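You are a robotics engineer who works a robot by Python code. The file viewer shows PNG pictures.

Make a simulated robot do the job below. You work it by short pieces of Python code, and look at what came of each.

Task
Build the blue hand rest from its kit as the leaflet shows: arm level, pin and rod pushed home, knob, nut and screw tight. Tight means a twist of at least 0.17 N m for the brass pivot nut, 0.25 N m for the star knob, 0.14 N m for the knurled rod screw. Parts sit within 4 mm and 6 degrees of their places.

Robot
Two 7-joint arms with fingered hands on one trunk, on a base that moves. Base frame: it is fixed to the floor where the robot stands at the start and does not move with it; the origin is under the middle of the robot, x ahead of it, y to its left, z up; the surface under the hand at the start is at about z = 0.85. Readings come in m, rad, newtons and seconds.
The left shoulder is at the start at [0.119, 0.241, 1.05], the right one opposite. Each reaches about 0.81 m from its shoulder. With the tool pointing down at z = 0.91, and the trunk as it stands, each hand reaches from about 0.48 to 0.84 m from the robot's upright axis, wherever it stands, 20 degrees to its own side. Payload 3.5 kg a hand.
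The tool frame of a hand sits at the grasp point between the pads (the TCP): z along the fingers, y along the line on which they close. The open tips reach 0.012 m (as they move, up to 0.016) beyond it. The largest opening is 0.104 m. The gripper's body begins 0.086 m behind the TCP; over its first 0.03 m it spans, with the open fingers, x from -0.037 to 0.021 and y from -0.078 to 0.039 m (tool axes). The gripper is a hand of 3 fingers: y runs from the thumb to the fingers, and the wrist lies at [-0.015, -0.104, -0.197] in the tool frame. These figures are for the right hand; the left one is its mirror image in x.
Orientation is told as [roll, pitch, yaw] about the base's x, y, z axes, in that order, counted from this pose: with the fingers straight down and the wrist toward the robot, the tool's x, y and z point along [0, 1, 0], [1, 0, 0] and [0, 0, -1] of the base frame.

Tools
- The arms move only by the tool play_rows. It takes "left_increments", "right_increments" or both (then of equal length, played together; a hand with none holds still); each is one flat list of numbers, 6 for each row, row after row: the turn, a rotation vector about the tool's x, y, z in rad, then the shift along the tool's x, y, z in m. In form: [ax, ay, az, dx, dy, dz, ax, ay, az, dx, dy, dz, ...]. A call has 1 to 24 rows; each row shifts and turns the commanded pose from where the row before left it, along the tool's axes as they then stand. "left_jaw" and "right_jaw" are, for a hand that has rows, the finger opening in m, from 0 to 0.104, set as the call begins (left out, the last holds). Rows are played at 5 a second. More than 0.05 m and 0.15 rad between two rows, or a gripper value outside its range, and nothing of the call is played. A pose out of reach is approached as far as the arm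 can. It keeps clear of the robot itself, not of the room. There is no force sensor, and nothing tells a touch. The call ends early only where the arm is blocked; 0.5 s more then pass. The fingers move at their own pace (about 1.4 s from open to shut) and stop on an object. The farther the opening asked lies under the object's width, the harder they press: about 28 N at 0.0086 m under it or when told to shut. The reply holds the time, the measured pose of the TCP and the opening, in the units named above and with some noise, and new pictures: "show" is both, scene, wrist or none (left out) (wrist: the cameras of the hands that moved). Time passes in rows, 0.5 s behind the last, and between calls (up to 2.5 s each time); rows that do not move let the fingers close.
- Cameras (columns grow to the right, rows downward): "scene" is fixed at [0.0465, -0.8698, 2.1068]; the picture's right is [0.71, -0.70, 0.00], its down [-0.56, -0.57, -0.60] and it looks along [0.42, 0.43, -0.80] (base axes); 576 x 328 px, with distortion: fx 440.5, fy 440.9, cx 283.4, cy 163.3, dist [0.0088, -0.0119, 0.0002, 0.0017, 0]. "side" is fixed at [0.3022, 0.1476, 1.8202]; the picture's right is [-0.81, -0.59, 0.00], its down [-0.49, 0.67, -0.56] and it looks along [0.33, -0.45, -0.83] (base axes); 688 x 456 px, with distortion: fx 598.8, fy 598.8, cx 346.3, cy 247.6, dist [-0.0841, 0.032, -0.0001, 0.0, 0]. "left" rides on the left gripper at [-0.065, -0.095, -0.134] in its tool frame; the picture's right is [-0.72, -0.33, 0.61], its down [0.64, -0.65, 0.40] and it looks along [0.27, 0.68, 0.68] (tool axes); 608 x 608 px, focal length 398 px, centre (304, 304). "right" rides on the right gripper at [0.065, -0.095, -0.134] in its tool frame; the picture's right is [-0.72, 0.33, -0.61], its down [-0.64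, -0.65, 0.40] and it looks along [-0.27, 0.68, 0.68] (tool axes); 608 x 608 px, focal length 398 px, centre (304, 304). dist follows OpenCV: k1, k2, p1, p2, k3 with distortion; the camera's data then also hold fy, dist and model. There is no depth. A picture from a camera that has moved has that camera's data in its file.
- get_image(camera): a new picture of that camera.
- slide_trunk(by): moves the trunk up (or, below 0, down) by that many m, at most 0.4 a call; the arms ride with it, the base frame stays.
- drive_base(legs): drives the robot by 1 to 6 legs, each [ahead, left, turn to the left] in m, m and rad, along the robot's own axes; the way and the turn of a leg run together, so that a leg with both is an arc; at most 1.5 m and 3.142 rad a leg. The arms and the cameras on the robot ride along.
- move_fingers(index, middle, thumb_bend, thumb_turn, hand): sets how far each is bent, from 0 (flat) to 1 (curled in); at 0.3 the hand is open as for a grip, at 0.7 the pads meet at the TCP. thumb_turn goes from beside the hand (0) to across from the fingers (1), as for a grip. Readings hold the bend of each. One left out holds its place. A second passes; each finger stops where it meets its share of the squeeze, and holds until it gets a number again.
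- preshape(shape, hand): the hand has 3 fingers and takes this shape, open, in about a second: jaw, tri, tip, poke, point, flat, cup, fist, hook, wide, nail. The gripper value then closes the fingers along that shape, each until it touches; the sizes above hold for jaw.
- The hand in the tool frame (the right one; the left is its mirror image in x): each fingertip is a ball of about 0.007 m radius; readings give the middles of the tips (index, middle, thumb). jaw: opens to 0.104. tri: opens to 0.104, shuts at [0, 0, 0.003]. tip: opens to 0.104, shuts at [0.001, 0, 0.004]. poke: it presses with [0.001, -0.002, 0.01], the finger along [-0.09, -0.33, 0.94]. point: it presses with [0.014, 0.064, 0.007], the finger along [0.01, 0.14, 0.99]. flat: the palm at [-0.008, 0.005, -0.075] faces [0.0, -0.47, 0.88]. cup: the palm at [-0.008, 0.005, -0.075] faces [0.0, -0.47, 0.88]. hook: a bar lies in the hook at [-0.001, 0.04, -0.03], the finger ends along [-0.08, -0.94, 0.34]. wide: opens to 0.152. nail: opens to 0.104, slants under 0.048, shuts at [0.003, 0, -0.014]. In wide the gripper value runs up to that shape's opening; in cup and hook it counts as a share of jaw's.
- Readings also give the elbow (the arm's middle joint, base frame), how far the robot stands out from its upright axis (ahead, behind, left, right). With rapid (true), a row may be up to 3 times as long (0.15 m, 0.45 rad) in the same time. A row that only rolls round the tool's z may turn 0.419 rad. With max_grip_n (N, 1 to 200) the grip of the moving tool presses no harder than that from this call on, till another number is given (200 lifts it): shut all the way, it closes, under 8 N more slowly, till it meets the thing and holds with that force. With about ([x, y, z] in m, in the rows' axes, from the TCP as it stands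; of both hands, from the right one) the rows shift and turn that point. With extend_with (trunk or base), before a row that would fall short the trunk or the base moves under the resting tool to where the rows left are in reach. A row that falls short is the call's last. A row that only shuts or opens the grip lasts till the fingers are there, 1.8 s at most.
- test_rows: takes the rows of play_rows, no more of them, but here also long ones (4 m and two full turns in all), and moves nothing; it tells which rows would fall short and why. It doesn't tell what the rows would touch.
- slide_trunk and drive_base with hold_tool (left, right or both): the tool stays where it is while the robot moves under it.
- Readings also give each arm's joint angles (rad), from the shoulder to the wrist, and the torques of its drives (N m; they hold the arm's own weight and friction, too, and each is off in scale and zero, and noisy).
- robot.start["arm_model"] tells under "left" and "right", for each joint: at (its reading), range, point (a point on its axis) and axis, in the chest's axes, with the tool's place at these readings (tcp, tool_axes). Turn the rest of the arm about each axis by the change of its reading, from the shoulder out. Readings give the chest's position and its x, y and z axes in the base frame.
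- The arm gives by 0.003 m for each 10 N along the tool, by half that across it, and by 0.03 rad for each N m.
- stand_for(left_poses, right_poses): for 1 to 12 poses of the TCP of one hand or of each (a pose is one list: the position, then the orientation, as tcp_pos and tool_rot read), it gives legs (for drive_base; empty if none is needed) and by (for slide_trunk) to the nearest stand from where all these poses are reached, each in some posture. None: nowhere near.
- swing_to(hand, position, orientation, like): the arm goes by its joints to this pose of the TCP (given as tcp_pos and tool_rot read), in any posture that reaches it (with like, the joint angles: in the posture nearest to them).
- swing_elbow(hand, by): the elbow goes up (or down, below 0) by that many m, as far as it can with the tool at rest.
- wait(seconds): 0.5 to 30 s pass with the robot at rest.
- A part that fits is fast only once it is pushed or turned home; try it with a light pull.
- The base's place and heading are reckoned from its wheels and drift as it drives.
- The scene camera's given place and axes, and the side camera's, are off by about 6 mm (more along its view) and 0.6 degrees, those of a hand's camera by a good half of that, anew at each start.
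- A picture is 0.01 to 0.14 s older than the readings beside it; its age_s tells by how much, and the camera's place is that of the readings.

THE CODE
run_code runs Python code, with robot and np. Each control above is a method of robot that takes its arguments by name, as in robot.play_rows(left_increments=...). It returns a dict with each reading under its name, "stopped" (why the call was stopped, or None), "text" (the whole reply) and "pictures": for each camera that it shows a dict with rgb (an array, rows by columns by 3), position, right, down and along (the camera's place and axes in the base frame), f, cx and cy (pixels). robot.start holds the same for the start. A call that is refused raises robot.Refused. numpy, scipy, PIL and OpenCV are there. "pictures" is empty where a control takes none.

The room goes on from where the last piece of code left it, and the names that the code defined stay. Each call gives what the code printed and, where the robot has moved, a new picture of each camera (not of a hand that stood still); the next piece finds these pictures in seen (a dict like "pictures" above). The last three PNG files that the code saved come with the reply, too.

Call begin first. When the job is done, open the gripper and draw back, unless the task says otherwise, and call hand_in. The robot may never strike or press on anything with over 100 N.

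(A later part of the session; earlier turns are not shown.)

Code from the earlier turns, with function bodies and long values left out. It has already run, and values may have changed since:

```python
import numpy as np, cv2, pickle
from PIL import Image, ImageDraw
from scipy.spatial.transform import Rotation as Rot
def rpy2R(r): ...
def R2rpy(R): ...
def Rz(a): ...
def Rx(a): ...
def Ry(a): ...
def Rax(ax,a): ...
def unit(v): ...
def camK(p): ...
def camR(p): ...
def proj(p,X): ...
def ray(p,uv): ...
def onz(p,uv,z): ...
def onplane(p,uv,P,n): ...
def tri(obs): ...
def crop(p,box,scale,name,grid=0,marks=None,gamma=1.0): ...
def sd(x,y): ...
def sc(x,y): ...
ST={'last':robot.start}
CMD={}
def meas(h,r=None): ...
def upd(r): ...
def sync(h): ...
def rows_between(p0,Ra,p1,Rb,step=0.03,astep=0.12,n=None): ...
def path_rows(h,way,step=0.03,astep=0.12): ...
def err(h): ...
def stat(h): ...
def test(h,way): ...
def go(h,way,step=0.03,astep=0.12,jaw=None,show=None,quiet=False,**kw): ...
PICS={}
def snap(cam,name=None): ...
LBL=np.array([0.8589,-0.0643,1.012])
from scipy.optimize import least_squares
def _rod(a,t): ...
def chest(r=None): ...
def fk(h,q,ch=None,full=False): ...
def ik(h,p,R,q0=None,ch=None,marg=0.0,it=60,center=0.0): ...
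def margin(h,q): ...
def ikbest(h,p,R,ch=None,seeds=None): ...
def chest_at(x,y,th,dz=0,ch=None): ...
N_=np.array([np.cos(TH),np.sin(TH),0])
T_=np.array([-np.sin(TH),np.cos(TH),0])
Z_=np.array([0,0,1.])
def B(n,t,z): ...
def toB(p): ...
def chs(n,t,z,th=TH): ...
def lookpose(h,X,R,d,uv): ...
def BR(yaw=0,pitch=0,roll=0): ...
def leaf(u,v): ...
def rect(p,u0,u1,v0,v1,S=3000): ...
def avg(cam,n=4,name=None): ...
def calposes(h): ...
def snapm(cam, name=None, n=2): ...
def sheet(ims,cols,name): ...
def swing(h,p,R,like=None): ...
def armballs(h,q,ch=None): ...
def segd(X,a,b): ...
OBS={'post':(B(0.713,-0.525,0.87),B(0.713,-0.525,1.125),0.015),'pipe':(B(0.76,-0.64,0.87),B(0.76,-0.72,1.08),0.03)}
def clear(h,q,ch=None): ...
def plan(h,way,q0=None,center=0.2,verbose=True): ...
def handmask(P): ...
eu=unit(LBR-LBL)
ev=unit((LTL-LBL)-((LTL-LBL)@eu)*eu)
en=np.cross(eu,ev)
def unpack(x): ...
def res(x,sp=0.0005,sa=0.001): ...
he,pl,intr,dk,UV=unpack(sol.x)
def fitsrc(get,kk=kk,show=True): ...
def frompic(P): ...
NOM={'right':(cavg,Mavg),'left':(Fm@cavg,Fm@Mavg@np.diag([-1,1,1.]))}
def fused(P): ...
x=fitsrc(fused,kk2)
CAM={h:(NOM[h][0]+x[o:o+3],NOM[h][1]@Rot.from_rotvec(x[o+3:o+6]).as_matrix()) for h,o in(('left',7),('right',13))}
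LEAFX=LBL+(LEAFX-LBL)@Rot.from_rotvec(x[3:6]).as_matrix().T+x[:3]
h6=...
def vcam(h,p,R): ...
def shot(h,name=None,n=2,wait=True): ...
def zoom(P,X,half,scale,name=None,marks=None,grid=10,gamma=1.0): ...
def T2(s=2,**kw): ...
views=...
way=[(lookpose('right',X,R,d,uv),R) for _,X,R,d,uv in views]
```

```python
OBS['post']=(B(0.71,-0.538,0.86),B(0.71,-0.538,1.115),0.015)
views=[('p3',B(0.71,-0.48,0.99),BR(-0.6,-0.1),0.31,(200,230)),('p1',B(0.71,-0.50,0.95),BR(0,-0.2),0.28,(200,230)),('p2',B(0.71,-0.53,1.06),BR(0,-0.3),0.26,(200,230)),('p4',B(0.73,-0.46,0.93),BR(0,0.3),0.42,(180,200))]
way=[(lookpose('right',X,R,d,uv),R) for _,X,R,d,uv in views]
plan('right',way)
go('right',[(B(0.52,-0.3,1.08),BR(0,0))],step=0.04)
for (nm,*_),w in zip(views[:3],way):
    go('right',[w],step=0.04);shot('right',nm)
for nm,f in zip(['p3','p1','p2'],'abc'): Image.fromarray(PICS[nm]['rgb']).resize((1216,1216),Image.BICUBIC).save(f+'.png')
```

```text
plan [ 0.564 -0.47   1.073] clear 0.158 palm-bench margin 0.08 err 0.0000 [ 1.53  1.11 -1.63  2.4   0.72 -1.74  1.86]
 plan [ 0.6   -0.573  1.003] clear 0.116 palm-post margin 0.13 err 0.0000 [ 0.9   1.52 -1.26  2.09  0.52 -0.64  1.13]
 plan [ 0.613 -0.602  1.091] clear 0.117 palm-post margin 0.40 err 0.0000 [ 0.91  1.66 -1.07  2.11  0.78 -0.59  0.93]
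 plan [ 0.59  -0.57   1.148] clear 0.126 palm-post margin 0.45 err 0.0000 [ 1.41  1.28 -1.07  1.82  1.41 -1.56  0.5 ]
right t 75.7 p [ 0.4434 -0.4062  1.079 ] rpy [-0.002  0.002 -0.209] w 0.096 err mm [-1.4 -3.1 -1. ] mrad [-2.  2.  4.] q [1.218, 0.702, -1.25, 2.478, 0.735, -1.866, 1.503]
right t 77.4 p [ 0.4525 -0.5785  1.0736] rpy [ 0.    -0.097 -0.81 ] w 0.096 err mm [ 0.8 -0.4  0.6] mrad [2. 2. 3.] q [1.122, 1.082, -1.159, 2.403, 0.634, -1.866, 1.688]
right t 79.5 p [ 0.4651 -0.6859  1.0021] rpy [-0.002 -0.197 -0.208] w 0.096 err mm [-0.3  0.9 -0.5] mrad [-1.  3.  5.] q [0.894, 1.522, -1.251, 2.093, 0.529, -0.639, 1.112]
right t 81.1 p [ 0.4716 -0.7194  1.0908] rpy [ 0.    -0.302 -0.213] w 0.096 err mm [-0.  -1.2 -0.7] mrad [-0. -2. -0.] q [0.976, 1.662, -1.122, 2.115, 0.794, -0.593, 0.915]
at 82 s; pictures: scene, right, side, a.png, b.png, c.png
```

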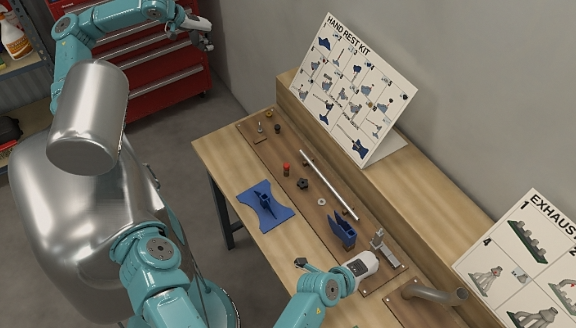

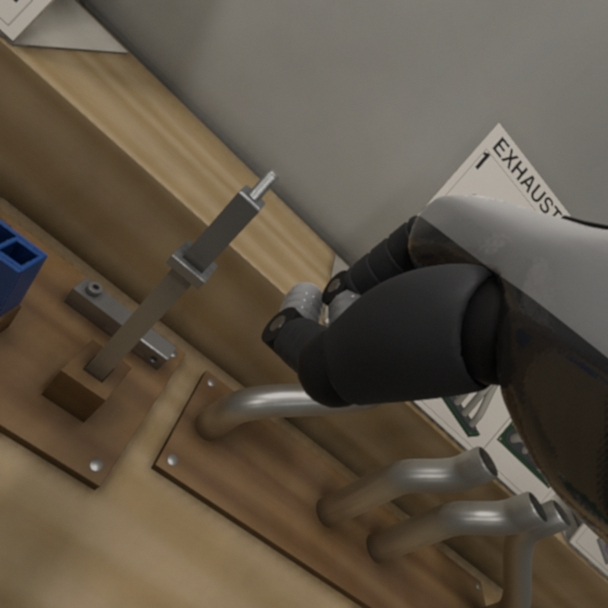

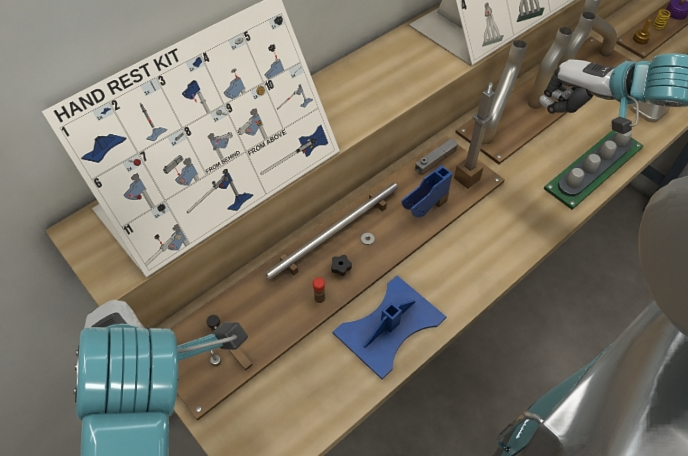

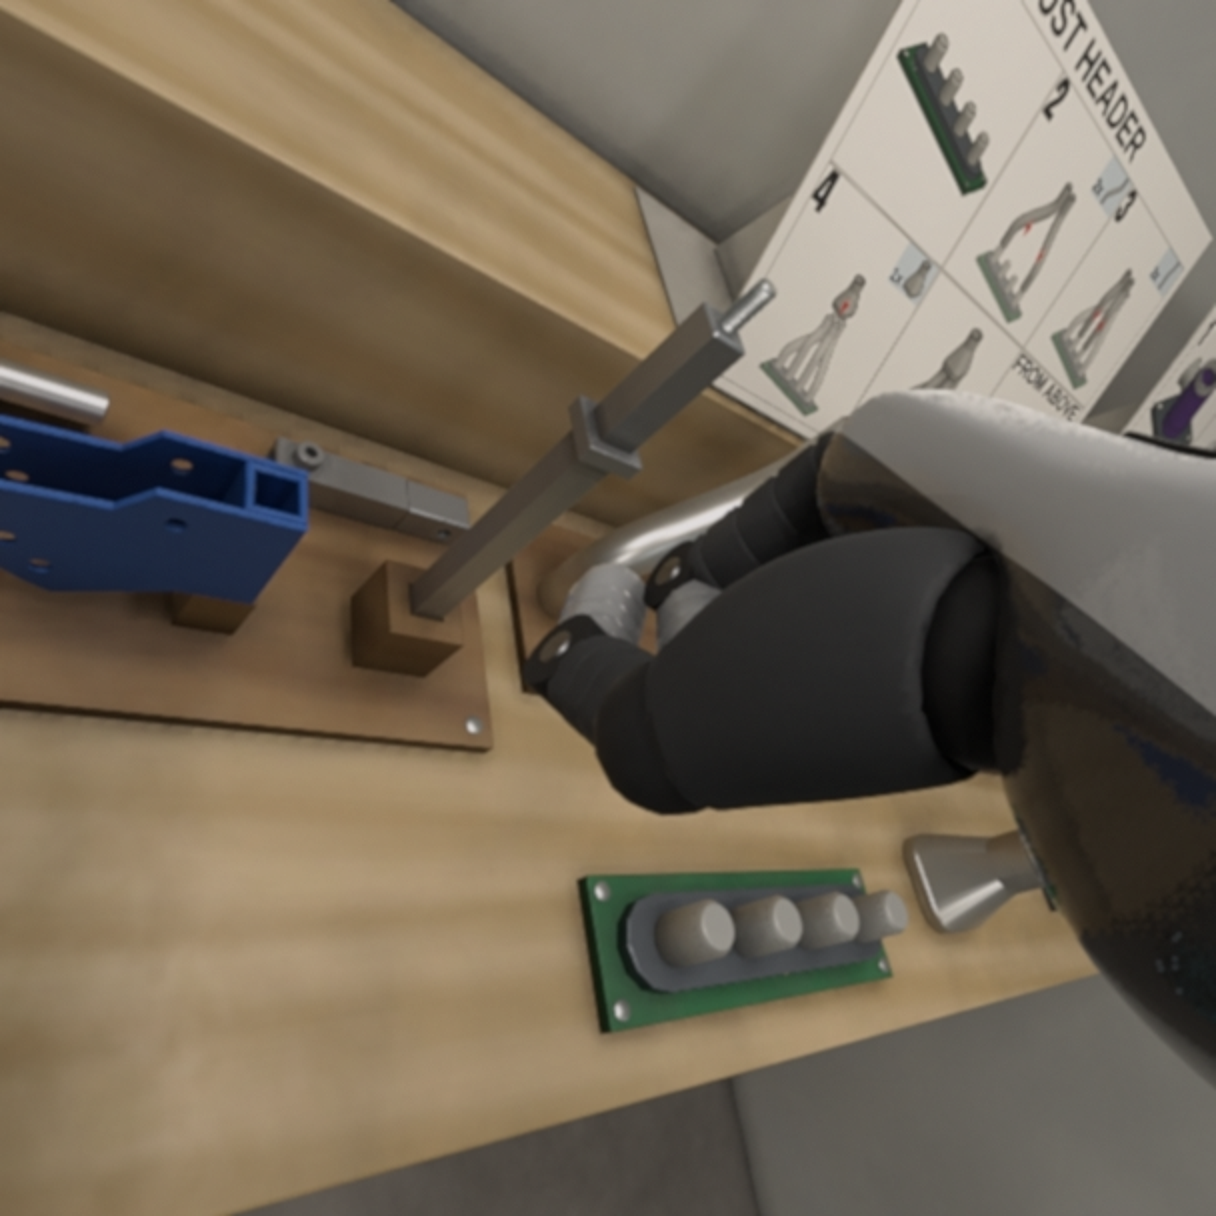

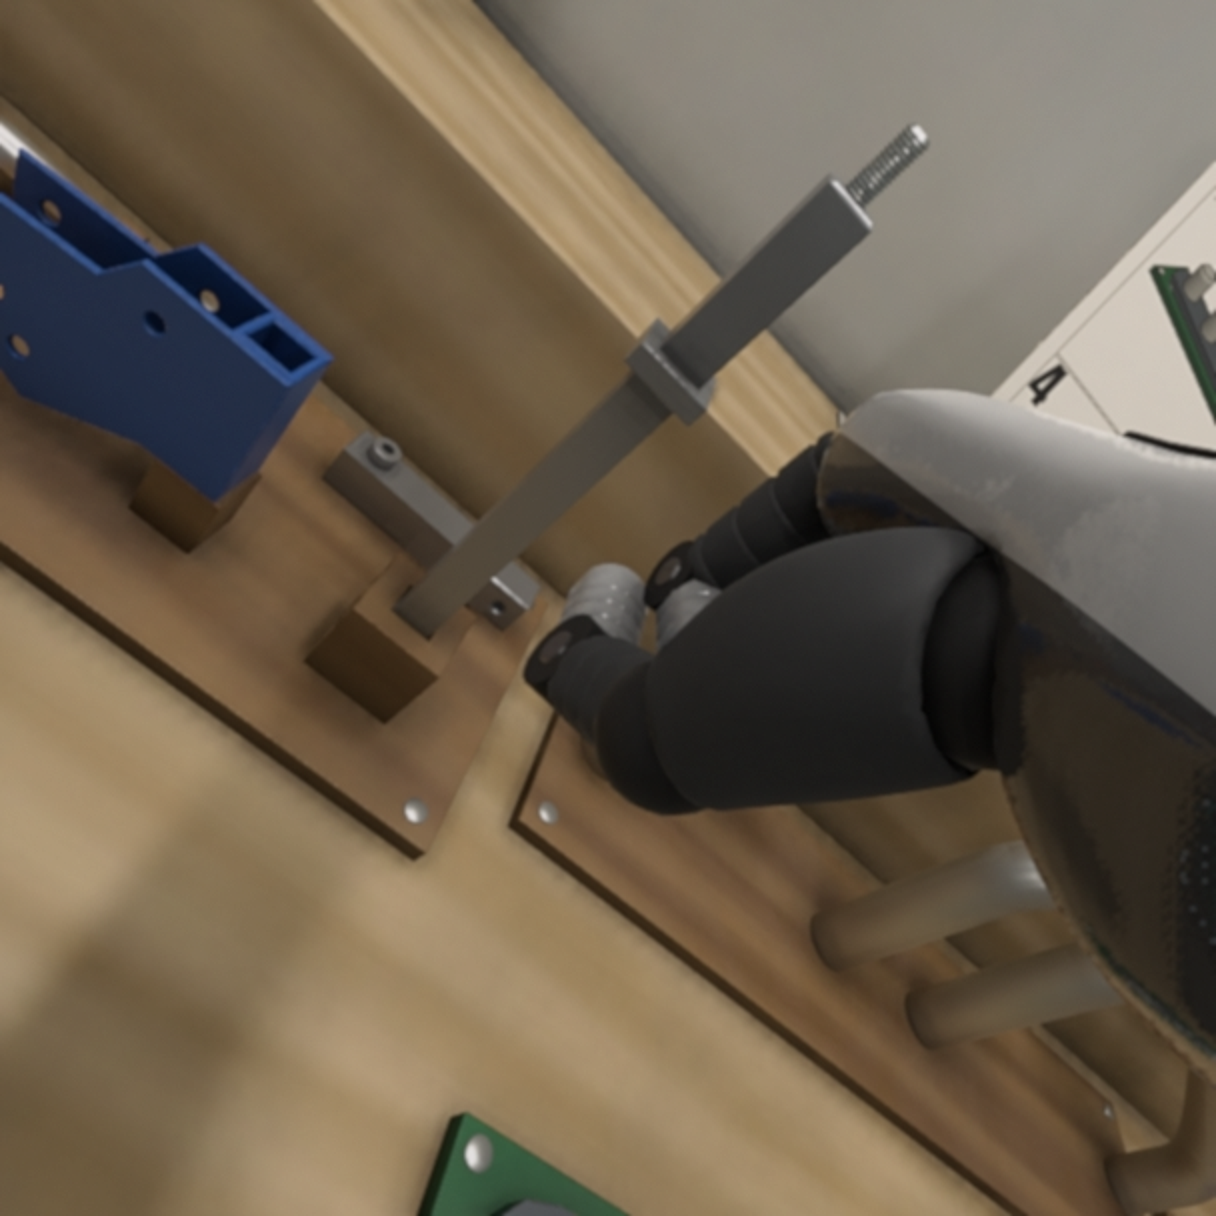

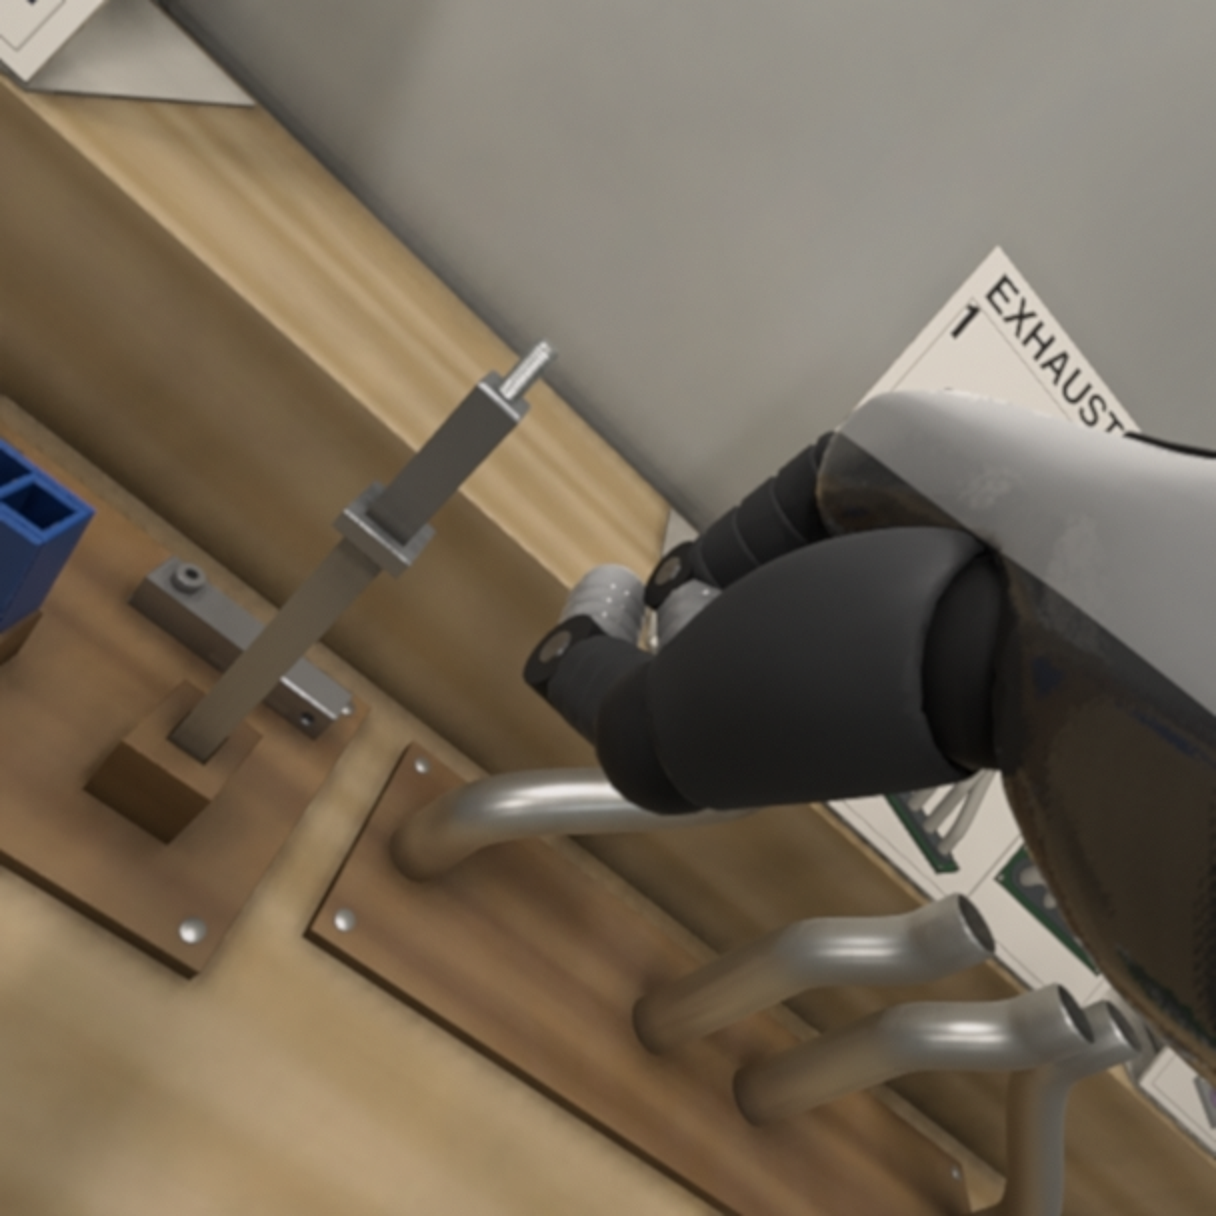

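```python
h7=r'''
from scipy.ndimage import map_coordinates, gaussian_filter
RB=np.array([N_,T_,Z_]).T
def pj(P,X):
    Xc=(np.asarray(X)-P['position'])@camR(P).T
    if 'dist' in P: return np.atleast_2d(proj(P,X))
    return Xc[...,:2]/Xc[...,2:]*P['f']+[P['cx'],P['cy']]
def seg(a,b,n=10,lo=0.12,hi=0.88):
    s=np.linspace(lo,hi,n)[:,None];a=np.array(a);b=np.array(b)
    return a+(b-a)*s,np.tile(unit(b-a),(n,1))
def perp(ax):
    ax=unit(ax);u=unit(np.cross(ax,[0.31,0.57,0.2] if abs(ax[2])>0.9 else [0,0,1.]));return u,np.cross(ax,u)
def circ(c,ax,r,n=24,a0=0,a1=2*np.pi,u=None):
    ax=unit(ax)
    if u is None: u,v=perp(ax)
    else: u=unit(u-(u@ax)*ax);v=np.cross(ax,u)
    a=(a0+(a1-a0)*(np.arange(n)+.5)/n)[:,None]
    return c+r*(u*np.cos(a)+v*np.sin(a)),-u*np.sin(a)+v*np.cos(a)
def arc(P,c,ax,r,near=True,n=12,w=1.35):
    d=(P['position']-c)*(1 if near else -1);return circ(c,ax,r,n,-w,w,d)
def cyl(P,a,b,r,n=8,lo=0.12,hi=0.88,sides=(1,-1)):
    ax=unit(b-a);d=P['position']-a;d=d-(d@ax)*ax;L=np.linalg.norm(d);u=d/L;v=np.cross(ax,u);k=r/L
    return [seg(a+r*(k*u+s*np.sqrt(1-k*k)*v),b+r*(k*u+s*np.sqrt(1-k*k)*v),n,lo,hi) for s in sides]
def poly(pts,n=8,closed=True,lo=0.15,hi=0.85):
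    return [seg(pts[i],pts[(i+1)%len(pts)],n,lo,hi) for i in range(len(pts)-(0 if closed else 1))]
def sq(c,R,a,b=None,n=8):
    b=a if b is None else b
    return poly([c+R@[sx*a,sy*b,0] for sx,sy in((1,1),(1,-1),(-1,-1),(-1,1))],n)
def handm(P,uv):
    return np.ones(len(uv),bool)
def efit(model,x0,views,free=None,radii=(4,2.5,1.5,1.2),prior=None,camfree=True,thr=3.0,quiet=False,sp=0.0004,sa=0.0007):
    x=dict(x0);free=list(free or x0);views=[PICS[v] if isinstance(v,str) else v for v in views];nv=len(views)
    ims=[gaussian_filter(np.asarray(P['rgb'],float)**0.8*3,(0.6,0.6,0)) for P in views]
    dc=np.zeros((nv,6))
    def pcam(P,d):
        Q=dict(P);W=Rot.from_rotvec(d[3:]).as_matrix()
        Q['position']=P['position']+d[:3]
        for k in('right','down','along'): Q[k]=W@P[k]
        return Q
    def pts(x,P):
        E=model(x,P);return np.vstack([e[0] for e in E]),np.vstack([e[1] for e in E])
    for rad in radii:
        M=[]
        for P,im,d in zip(views,ims,dc):
            X,Tn=pts(x,P);Q=pcam(P,d);uv=pj(Q,X);tg=pj(Q,X+Tn*1e-4)-uv;tg/=np.linalg.norm(tg,axis=1)[:,None];nr=np.c_[-tg[:,1],tg[:,0]]
            s=np.arange(-rad-0.5,rad+0.51,0.25);pr=0
            for o in(-0.8,0,0.8):
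                G=uv[:,None]+nr[:,None]*s[None,:,None]+tg[:,None]*o
                pr=pr+np.stack([map_coordinates(im[...,c],[G[...,1],G[...,0]],order=3 if False else 1,mode='nearest') for c in range(3)],-1)/3
            g=np.linalg.norm(pr[:,4:]-pr[:,:-4],axis=2);ss=s[2:-2]
            j=np.argmax(g*(1-0.25*(ss/rad)**2),1);j=np.array([jj-2+np.argmax(gi[jj-2:jj+3]) if 2<=jj<len(ss)-2 else jj for gi,jj in zip(g,j)])
            ok=(j>0)&(j<len(ss)-1);j=np.clip(j,1,len(ss)-2);I=np.arange(len(j))
            a,b,c=g[I,j-1],g[I,j],g[I,j+1];off=ss[j]+0.25*np.clip(0.5*(a-c)/np.minimum(a-2*b+c,-1e-9),-1,1)
            hh,ww=im.shape[:2];ok&=(b>thr)&(uv>3).all(1)&(uv[:,0]<ww-4)&(uv[:,1]<hh-4)
            if 'mask' in P: ok&=P['mask'][np.clip(uv[:,1],0,hh-1).astype(int),np.clip(uv[:,0],0,ww-1).astype(int)]>0
            M.append((ok,uv+nr*off[:,None],nr,np.minimum(1,b/12)))
        def f(v):
            xx=dict(x);xx.update(zip(free,v[:len(free)]));D=v[len(free):].reshape(-1,6) if camfree else dc;out=[]
            for P,d,(ok,tg,nr,w) in zip(views,D,M):
                X,_=pts(xx,P);e=(((pj(pcam(P,d),X)-tg)*nr).sum(1))[ok]/0.4
                out.append(w[ok]*np.sign(e)*np.sqrt(np.log1p((e/(rad*0.8))**2))*(rad*0.8))
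            if camfree: out.append((D/[sp,sp,sp,sa,sa,sa]).ravel())
            for k,(m,sg) in (prior or {}).items(): out.append([(xx[k]-m)/sg])
            return np.concatenate(out)
        v0=np.r_[[x[k] for k in free],dc.ravel() if camfree else []]
        s_=least_squares(f,v0,x_scale=1e-3,diff_step=None,max_nfev=15)
        x.update(zip(free,s_.x[:len(free)]))
        if camfree: dc=s_.x[len(free):].reshape(-1,6)
    try: sd_=np.sqrt(np.diag(np.linalg.inv(s_.jac.T@s_.jac+1e-3*np.eye(len(s_.x)))))
    except Exception: sd_=np.zeros(len(s_.x))
    if not quiet: print('fit',' '.join('%s=%.4f(%.1f)'%(k,x[k],sd_[i]*1000) for i,k in enumerate(free)),'| used',[int(m[0].sum()) for m in M],'of',[len(m[0]) for m in M],'rms %.2f'%(np.sqrt(np.mean(s_.fun**2))*0.4))
    efit.views=[pcam(P,d) for P,d in zip(views,dc)]
    return x
def overlay(model,x,views=None,name='a.png',size=560,pad=14,gamma=0.8,cols=None,minhalf=25):
    views=[PICS[v] if isinstance(v,str) else v for v in (views or efit.views)];ims=[]
    for P in views:
        uv=pj(P,np.vstack([e[0] for e in model(x,P)]));hh,ww=P['rgb'].shape[:2]
        u=np.clip(uv,0,[ww,hh]);c=(u.min(0)+u.max(0))/2;half=int(max((u.max(0)-u.min(0)).max()/2+pad,minhalf));x0,y0=int(c[0]-half),int(c[1]-half);s=size/(2*half)
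        im=crop(P,(x0,y0,x0+2*half,y0+2*half),s,None,gamma=gamma);d=ImageDraw.Draw(im)
        for a,b in uv:
            X=(a-x0+.5)*s;Y=(b-y0+.5)*s;d.ellipse([X-1,Y-1,X+1,Y+1],fill=(0,255,0))
        ims.append(im)
    sheet(ims,cols or min(len(ims),3 if len(ims)!=4 else 2),name)
def sheet(ims,cols,name):
    w=max(i.width for i in ims);h=max(i.height for i in ims);S=Image.new('RGB',(w*cols,h*((len(ims)+cols-1)//cols)))
    for k,i in enumerate(ims): S.paste(i,((k%cols)*w,(k//cols)*h))
    S.save(name)
def frame(x):
    return B(x['n'],x['t'],x['z']),RB@Rz(x.get('yaw',0))@Ry(x.get('ry',0))@Rx(x.get('rx',0))
def vis_vert(P,c,R,a,z0,z1,n=12,b=None):
    b=a if b is None else b
    d=R.T@(P['position']-c);out=[]
    for sx in(1,-1):
        for sy in(1,-1):
            if sx*d[0]>a or sy*d[1]>b: out.append(seg(c+R@[sx*a,sy*b,z0],c+R@[sx*a,sy*b,z1],n,0.05,0.95))
    return out
'''
open('h7.py','w').write(h7);exec(h7)
print('stud top');T2(p3=(767,288),p1=(920,133),p2=(546,349))
print('post top corners');T2(p3=(706,305),p1=(831,174),p2=(479,384));T2(p3=(745,353),p1=(870,230),p2=(518,423))
print('collar top near corners');T2(p3=(586,447),p1=(641,346),p2=(346,513));T2(p3=(640,464),p1=(704,405),p2=(411,561))
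print('block top');T2(p3=(387,636),p1=(353,610),p2=(120,741));T2(p3=(461,647),p1=(438,676),p2=(211,801))
print('block bottom');T2(p3=(353,666),p1=(305,659),p2=(85,788));T2(p3=(423,675),p1=(385,722),p2=(167,842))
print('bracket top right corners');T2(p3=(306,472),p1=(333,358),p2=(94,511));T2(p3=(306,529),p1=(289,385),p2=(42,546))
print('pivot hole near');T2(p3=(177,525),p1=(155,322));print('far');T2(p3=(182,465),p1=(210,299))
print('arm boss');T2(p3=(309,454),p1=(386,450),p2=(190,574));print('arm hole');T2(p3=(446,535),p1=(495,608),p2=(307,719))
def m_sock(x,P):
    c,R=frame(x);E=sq(c,R,x['a'])+sq(c,R,x['b'])
    for s in(1,-1): E.append(seg(c+R@[x['w'],s*x['l'],-x['h']],c+R@[-x['w'],s*x['l'],-x['h']],14))
    return E
xs=efit(m_sock,dict(n=0.576,t=-0.1822,z=0.908,yaw=0.04,a=0.012,b=0.0085,w=0.062,l=0.0847,h=0.0525),['b1','b2','b3'],['n','t','z','yaw','a','b','l','h'],radii=(2.5,2,1.5,1.2))
overlay(lambda x,P:m_sock(x,P)[:8],xs)
```

```text
stud top
[ 0.7094 -0.5415  1.1189] [0.5 0.7 1.1]
post top corners
[ 0.714  -0.5341  1.0986] [2.8 1.3 4. ]
[ 0.7023 -0.5495  1.0995] [0.9 0.2 0.9]
collar top near corners
[ 0.7    -0.5296  1.0386] [0.3 0.6 0.6]
[ 0.6992 -0.554   1.0408] [0.6 0.6 0.5]
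block top
[ 0.6898 -0.5216  0.8999] [1.  1.1 0.1]
[ 0.6905 -0.5609  0.9   ] [0.6 0.8 0.6]
block bottom
[ 0.691  -0.5221  0.8628] [0.2 0.6 0.6]
[ 0.6912 -0.5606  0.8623] [0.6 0.3 0.7]
bracket top right corners
[ 0.725  -0.4619  0.9513] [0.4 0.6 0.9]
[ 0.6986 -0.462   0.9504] [0.3 0.7 1. ]
pivot hole near
[ 0.6968 -0.4211  0.937 ] [0.1 0.1]
far
[ 0.724  -0.4212  0.9372] [0.3 0.3]
arm boss
[ 0.7909 -0.4895  0.8904] [0.1 0.3 0.3]
arm hole
[ 0.7764 -0.5753  0.8743] [1.  1.1 0.4]
fit n=0.5759(0.4) t=-0.1821(0.3) z=0.9082(0.8) yaw=0.0408(1.3) a=0.0123(0.1) b=0.0080(0.0) l=0.0853(0.3) h=0.0526(0.4) | used [77, 85, 88] of [92, 92, 92] rms 0.23
at 82 s; pictures: a.png
```

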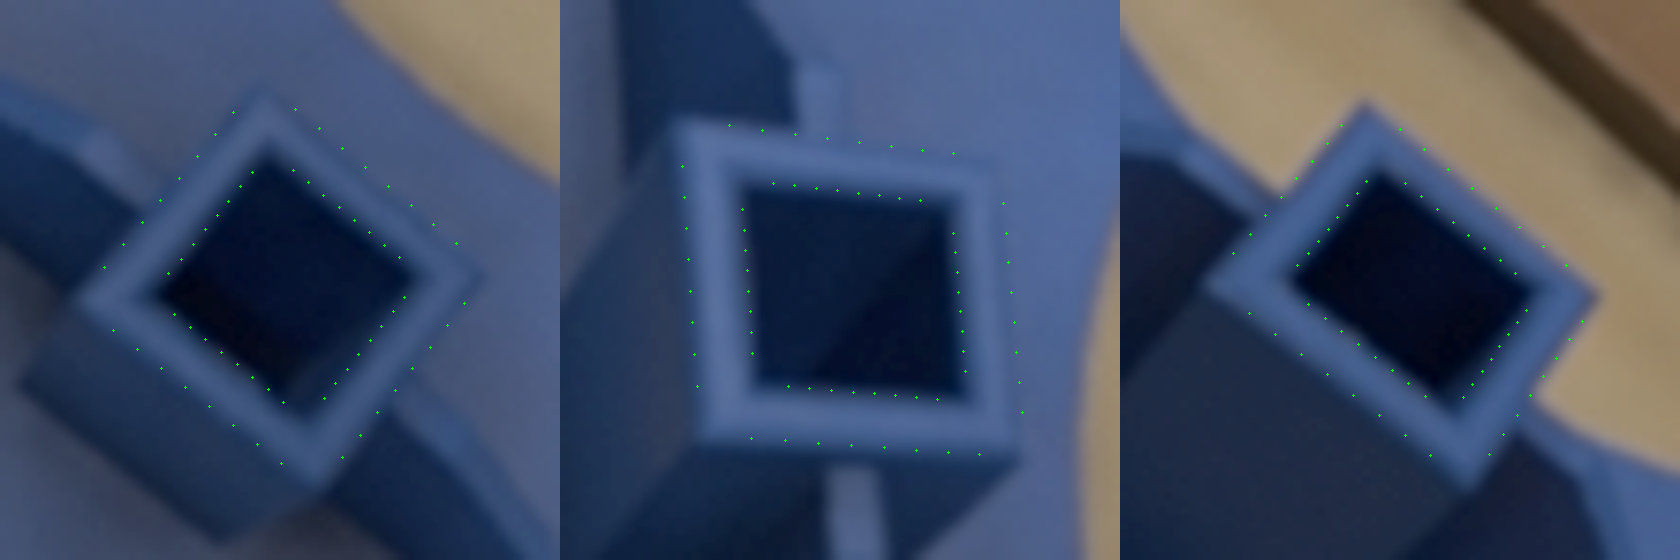

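```python
def m_post(x,P):
    c,R=frame(x)  # origin: top of the square part
    E=vis_vert(P,c,R,x['a'],-0.195,-0.085,16)+vis_vert(P,c,R,x['a2'],-0.05,-0.002,10)
    E+=cyl(P,c+R@[0,0,0.006],c+R@[0,0,0.019],x['r'],6)
    E+=[seg(c+R@[-x['a2'],x['a2'],0],c+R@[-x['a2'],-x['a2'],0],6)]
    for zz in(x['zc'],x['zc']-x['hc']): E+=[seg(c+R@[-x['ac'],x['ac'],zz],c+R@[-x['ac'],-x['ac'],zz],6)]
    E+=vis_vert(P,c,R,x['ac'],x['zc']-x['hc'],x['zc'],3)
    return E
xp=efit(m_post,dict(n=0.7100,t=-0.5415,z=1.0995,yaw=0,rx=0,ry=0,a=0.0078,a2=0.0078,r=0.003,zc=-0.060,hc=0.006,ac=0.0118),['p1','p2','p3'],radii=(3,2,1.5,1.2))
overlay(m_post,xp,size=600)
```

```text
fit n=0.7100(0.7) t=-0.5419(0.3) z=1.0994(0.3) yaw=-0.0177(4.2) rx=0.0011(0.7) ry=-0.0014(1.7) a=0.0079(0.0) a2=0.0078(0.0) r=0.0035(0.0) zc=-0.0590(0.2) hc=0.0070(0.1) ac=0.0129(0.1) | used [110, 83, 111] of [117, 88, 117] rms 0.18
at 82 s; pictures: a.png
```

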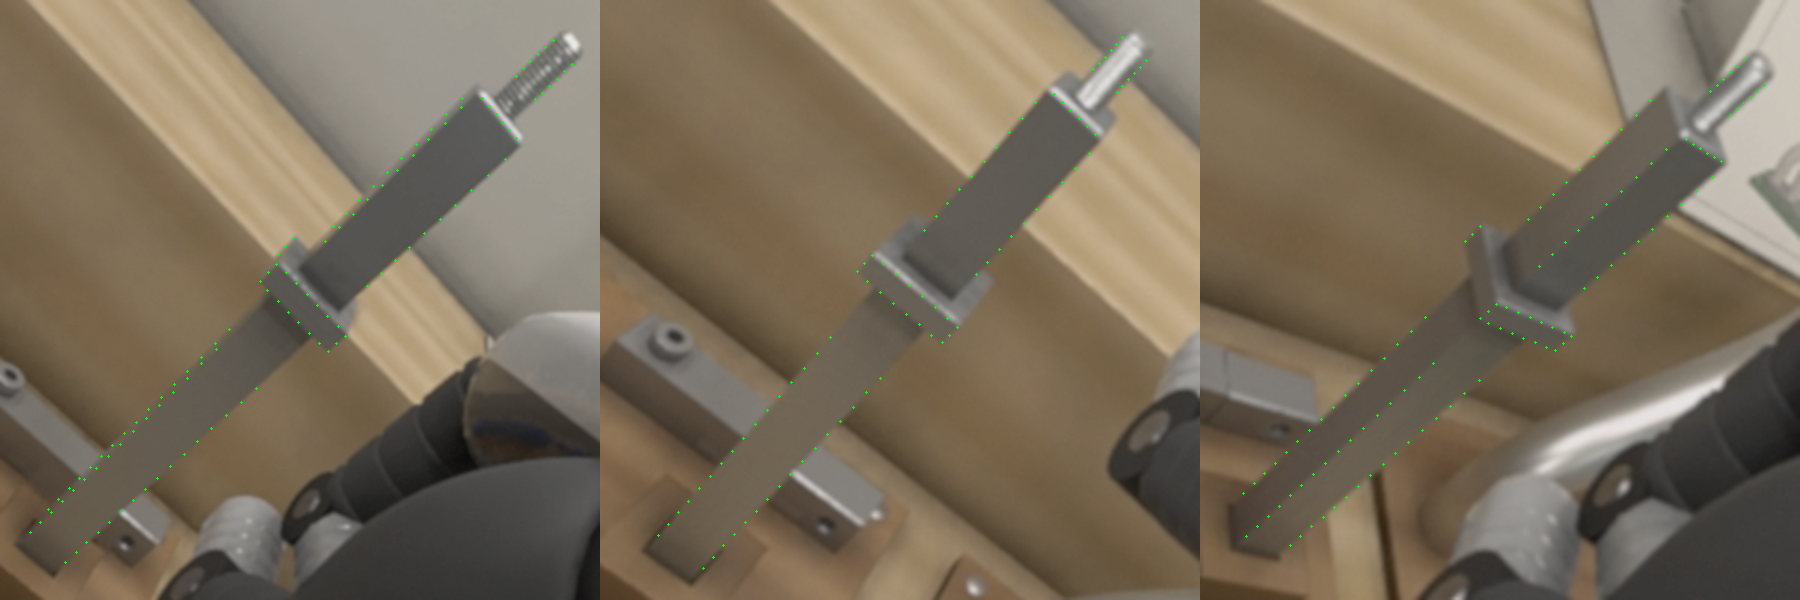

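```python
go('right',[(B(0.58,-0.5,1.2),BR(0,-0.1)),(B(0.60,-0.3,1.2),BR())],step=0.04)
def jaw(h,w,n=1,**kw):
    r=upd(robot.play_rows(**{h+'_increments':[0.]*6*n,h+'_jaw':float(w)},**kw));return r
def tips(h):
    r=ST['last'];print(r[h+'_shape'],'w',r[h+'_width'],r[h+'_fingertips'],r[h+'_bend'])
ims=[]
for shp in('nail','tip','tri','jaw'):
    upd(robot.preshape(shape=shp,hand='right'));tips('right')
    for w in(0.045,0.03,0.016):
        jaw('right',w);tips('right')
    ims.append(crop(snap('right'),(150,170,500,520),1.6,None,gamma=0.7))
sheet(ims,2,'a.png')
```

```text
right t 84.1 p [ 0.5206 -0.4199  1.1987] rpy [-0.003  0.001 -0.211] w 0.096 err mm [-2.4  0.2 -1.3] mrad [-3.  2.  2.] q [1.618, 0.646, -1.197, 2.126, 1.096, -1.785, 1.323]
nail w 0.0953 [[0.0009, 0.055, 0.0035], [-0.0087, -0.0035, -0.0475], [0.0027, -0.0556, 0.0031]] [0.32, 0.94, 0.33, 0.95]
nail w 0.0422 [[0.0011, 0.0277, -0.0127], [-0.0087, -0.0035, -0.0475], [0.0014, -0.0287, -0.014]] [0.63, 0.93, 0.4, 1.0]
nail w 0.0297 [[0.0024, 0.0223, -0.0142], [-0.0092, -0.0038, -0.0472], [0.0016, -0.0229, -0.0148]] [0.7, 0.93, 0.5, 1.0]
nail w 0.0157 [[0.0029, 0.0142, -0.0141], [-0.0091, -0.0036, -0.0485], [0.0034, -0.015, -0.0159]] [0.73, 0.93, 0.5, 1.0]
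tip w 0.0906 [[0.0001, 0.0555, 0.0036], [-0.009, -0.0036, -0.0475], [0.0015, -0.057, 0.0021]] [0.33, 0.93, 0.35, 0.98]
tip w 0.0457 [[0.0006, 0.03, 0.0041], [-0.009, -0.0036, -0.0475], [0.0002, -0.0315, 0.0037]] [0.52, 0.93, 0.52, 1.0]
tip w 0.0269 [[0.0002, 0.0192, 0.004], [-0.0091, -0.0038, -0.0477], [0.0007, -0.0202, 0.0025]] [0.61, 0.93, 0.6, 1.0]
tip w 0.0145 [[0.0004, 0.0147, 0.0036], [-0.0086, -0.0041, -0.0467], [-0.0004, -0.0157, 0.0029]] [0.63, 0.93, 0.64, 1.0]
tri w 0.0946 [[0.008, 0.0583, 0.0033], [-0.0085, 0.0528, 0.0042], [-0.0006, -0.0587, 0.003]] [0.32, 0.35, 0.33, 0.98]
tri w 0.0456 [[0.0091, 0.0292, 0.0042], [-0.0089, 0.0306, 0.0035], [0.0003, -0.0301, 0.0029]] [0.53, 0.53, 0.53, 1.0]
tri w 0.0285 [[0.0091, 0.0223, 0.0042], [-0.009, 0.0223, 0.004], [-0.0002, -0.0222, 0.003]] [0.58, 0.58, 0.59, 1.0]
tri w 0.0162 [[0.0095, 0.0157, 0.0037], [-0.0087, 0.0162, 0.0041], [-0.0005, -0.0166, 0.0027]] [0.64, 0.63, 0.64, 1.0]
jaw w 0.0955 [[0.0061, 0.0567, 0.0038], [-0.0114, 0.0559, 0.005], [-0.0001, -0.0572, 0.0018]] [0.32, 0.32, 0.34, 0.98]
jaw w 0.0449 [[0.0061, 0.0291, 0.0044], [-0.011, 0.0296, 0.0045], [0.0, -0.031, 0.0031]] [0.53, 0.53, 0.52, 1.0]
jaw w 0.0287 [[0.0064, 0.0211, 0.0033], [-0.0108, 0.0222, 0.0038], [-0.0005, -0.0221, 0.0026]] [0.59, 0.58, 0.59, 1.0]
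jaw w 0.0151 [[0.0055, 0.0076, 0.0015], [-0.0102, 0.0104, 0.0034], [0.0019, -0.0062, 0.0006]] [0.71, 0.68, 0.65, 1.0]
at 104 s; pictures: scene, right, side, a.png
```

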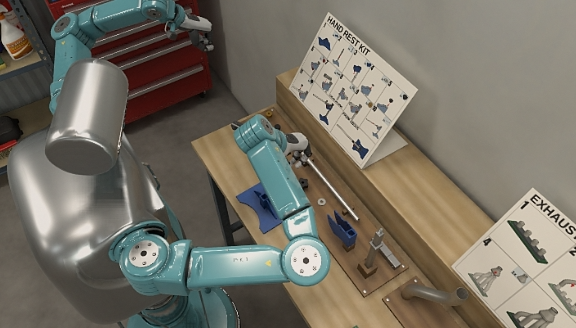

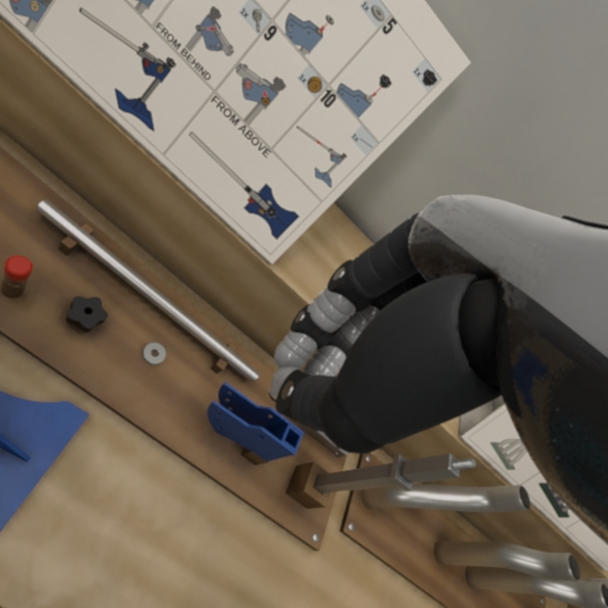

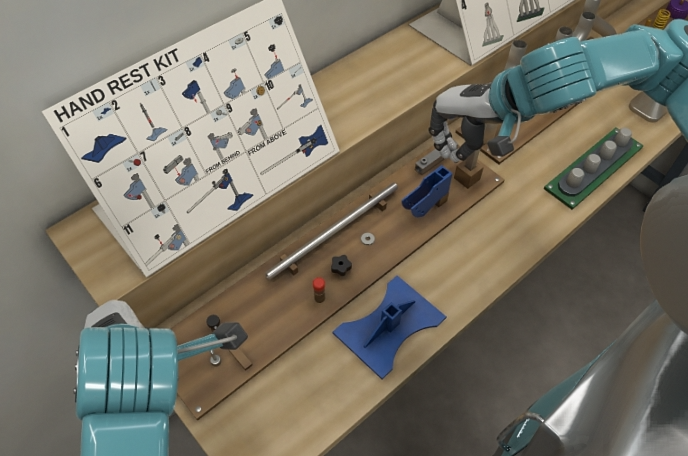

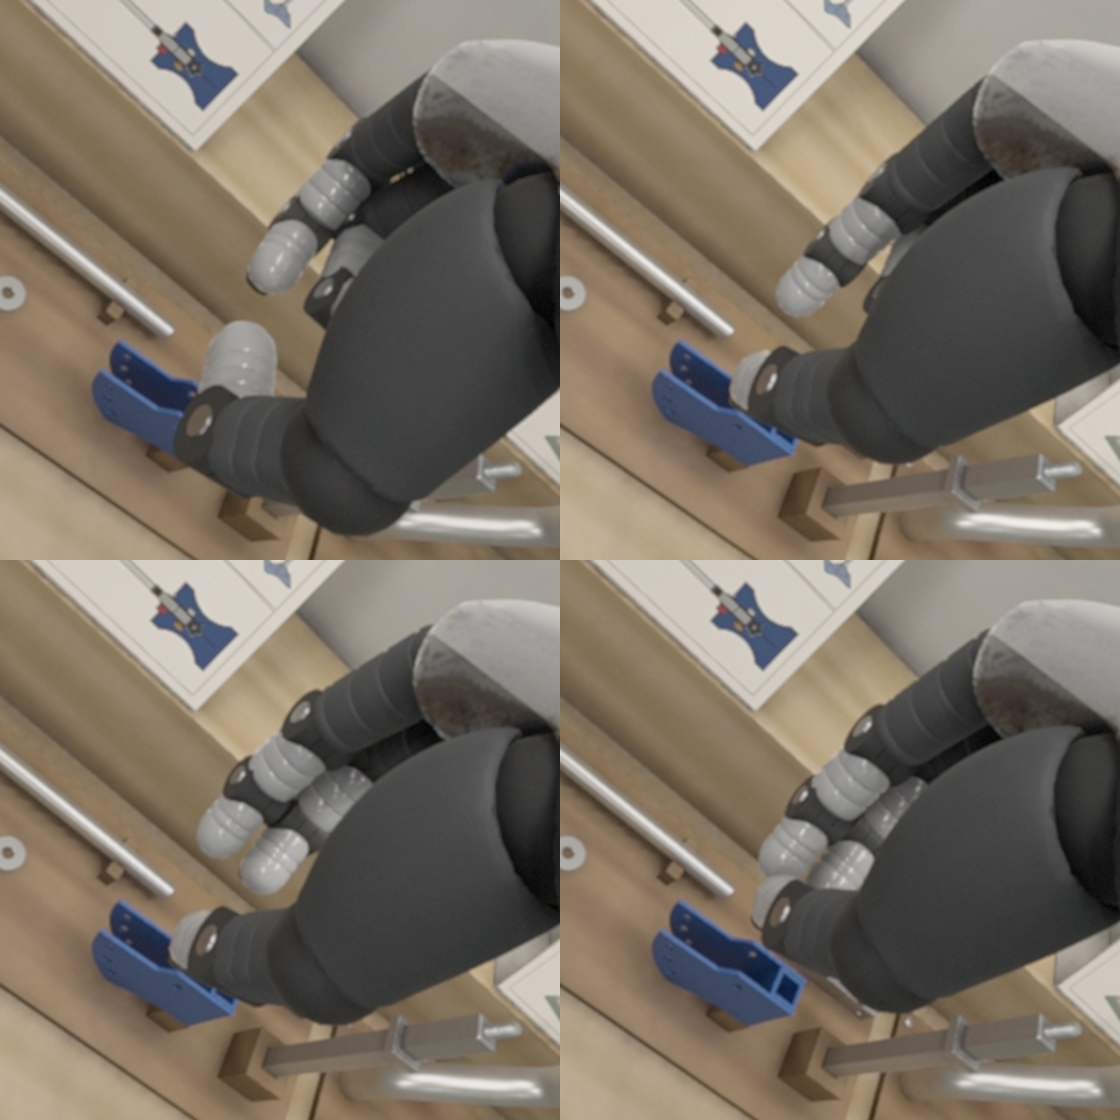

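```python
upd(robot.wait(seconds=1));tips('right')
for w in(0.03,0.022,0.016,0.01,0.0,0.03):
    jaw('right',w,2);print(w,end=' ');tips('right')
R=BR(-1.2,-0.5);p=lookpose('left',CMD['right'][0]+[0,0,0.04],R,0.33,(420,220));
plan('left',[(p,R)]);print(test('left',[(p,R)]))
```

```text
jaw w 0.0159 [[0.0053, 0.0145, 0.0038], [-0.0113, 0.0155, 0.0039], [0.0, -0.0164, 0.0031]] [0.64, 0.64, 0.64, 1.0]
0.03 jaw w 0.0297 [[0.0058, 0.022, 0.0034], [-0.0098, 0.0215, 0.0038], [0.0002, -0.0235, 0.003]] [0.58, 0.59, 0.59, 1.0]
0.022 jaw w 0.0202 [[0.0057, 0.0176, 0.0039], [-0.0108, 0.0179, 0.0049], [0.0, -0.0179, 0.0028]] [0.61, 0.62, 0.62, 1.0]
0.016 jaw w 0.0169 [[0.0062, 0.0136, 0.004], [-0.0114, 0.0152, 0.004], [0.0002, -0.0137, 0.0026]] [0.65, 0.64, 0.64, 1.0]
0.01 jaw w 0.0099 [[0.0059, 0.0115, 0.0037], [-0.0109, 0.0125, 0.005], [-0.0003, -0.0118, 0.0034]] [0.66, 0.66, 0.66, 1.0]
0.0 jaw w 0.0003 [[0.0066, 0.0018, 0.0034], [-0.0117, 0.0011, 0.0018], [-0.0022, 0.0003, 0.0009]] [0.71, 0.72, 0.72, 1.0]
0.03 jaw w 0.0296 [[0.0068, 0.0221, 0.0036], [-0.0111, 0.0218, 0.004], [0.0003, -0.023, 0.003]] [0.58, 0.59, 0.58, 1.0]
 plan [ 0.619 -0.111  1.271] clear 0.323 upper-bench margin 0.40 err 0.0000 [ 1.36  0.78 -0.89  1.9   1.7  -0.96 -0.16]
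every row is in reach
left fingertips at the last pose, as now bent (base frame): [[0.57, -0.208, 1.319], [0.586, -0.205, 1.317], [0.563, -0.248, 1.297]]
at 112 s; pictures: scene, right, side
```

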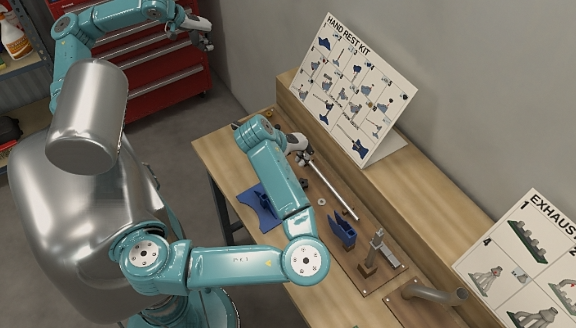

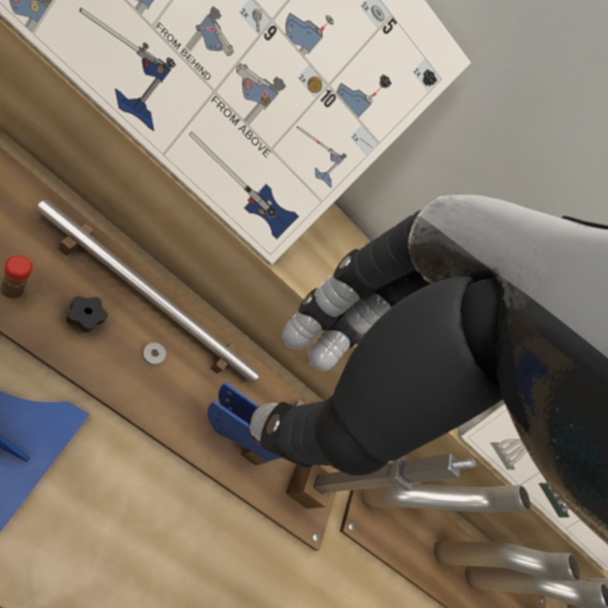

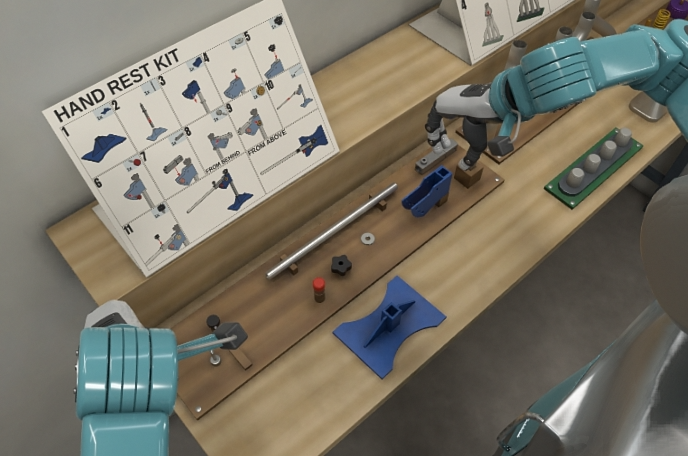

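```python
R=BR(-1.3,-0.7);p=lookpose('left',CMD['right'][0]+[0,0,0.05],R,0.33,(420,220));
plan('left',[(p,R)])
go('left',[(p,R)],step=0.04)
jaw('right',0.016,5)
a=shot('left','hand1')
pr,Rr=meas('right')
G=[pr+Rr@[0,y,z] for y in np.arange(-0.1,0.061,0.02) for z in np.arange(-0.14,0.021,0.02)]
zoom(a,pr+Rr@[0,-0.03,-0.06],160,3.5,'a.png',marks=G,grid=0,gamma=0.7);
```

```text
plan [ 0.637 -0.111  1.246] clear 0.254 upper-bench margin 0.40 err 0.0000 [ 1.05  0.68 -0.63  1.81  1.81 -0.94 -0.52]
left t 115.2 p [ 0.5991 -0.2419  1.2469] rpy [-0.001 -0.703 -1.511] w 0.096 err mm [0.2 1.4 0.6] mrad [-3.  1.  1.] q [1.274, 0.833, -0.969, 1.803, 2.065, -0.73, -0.63]
at 118 s; pictures: scene, right, left, side, a.png
```

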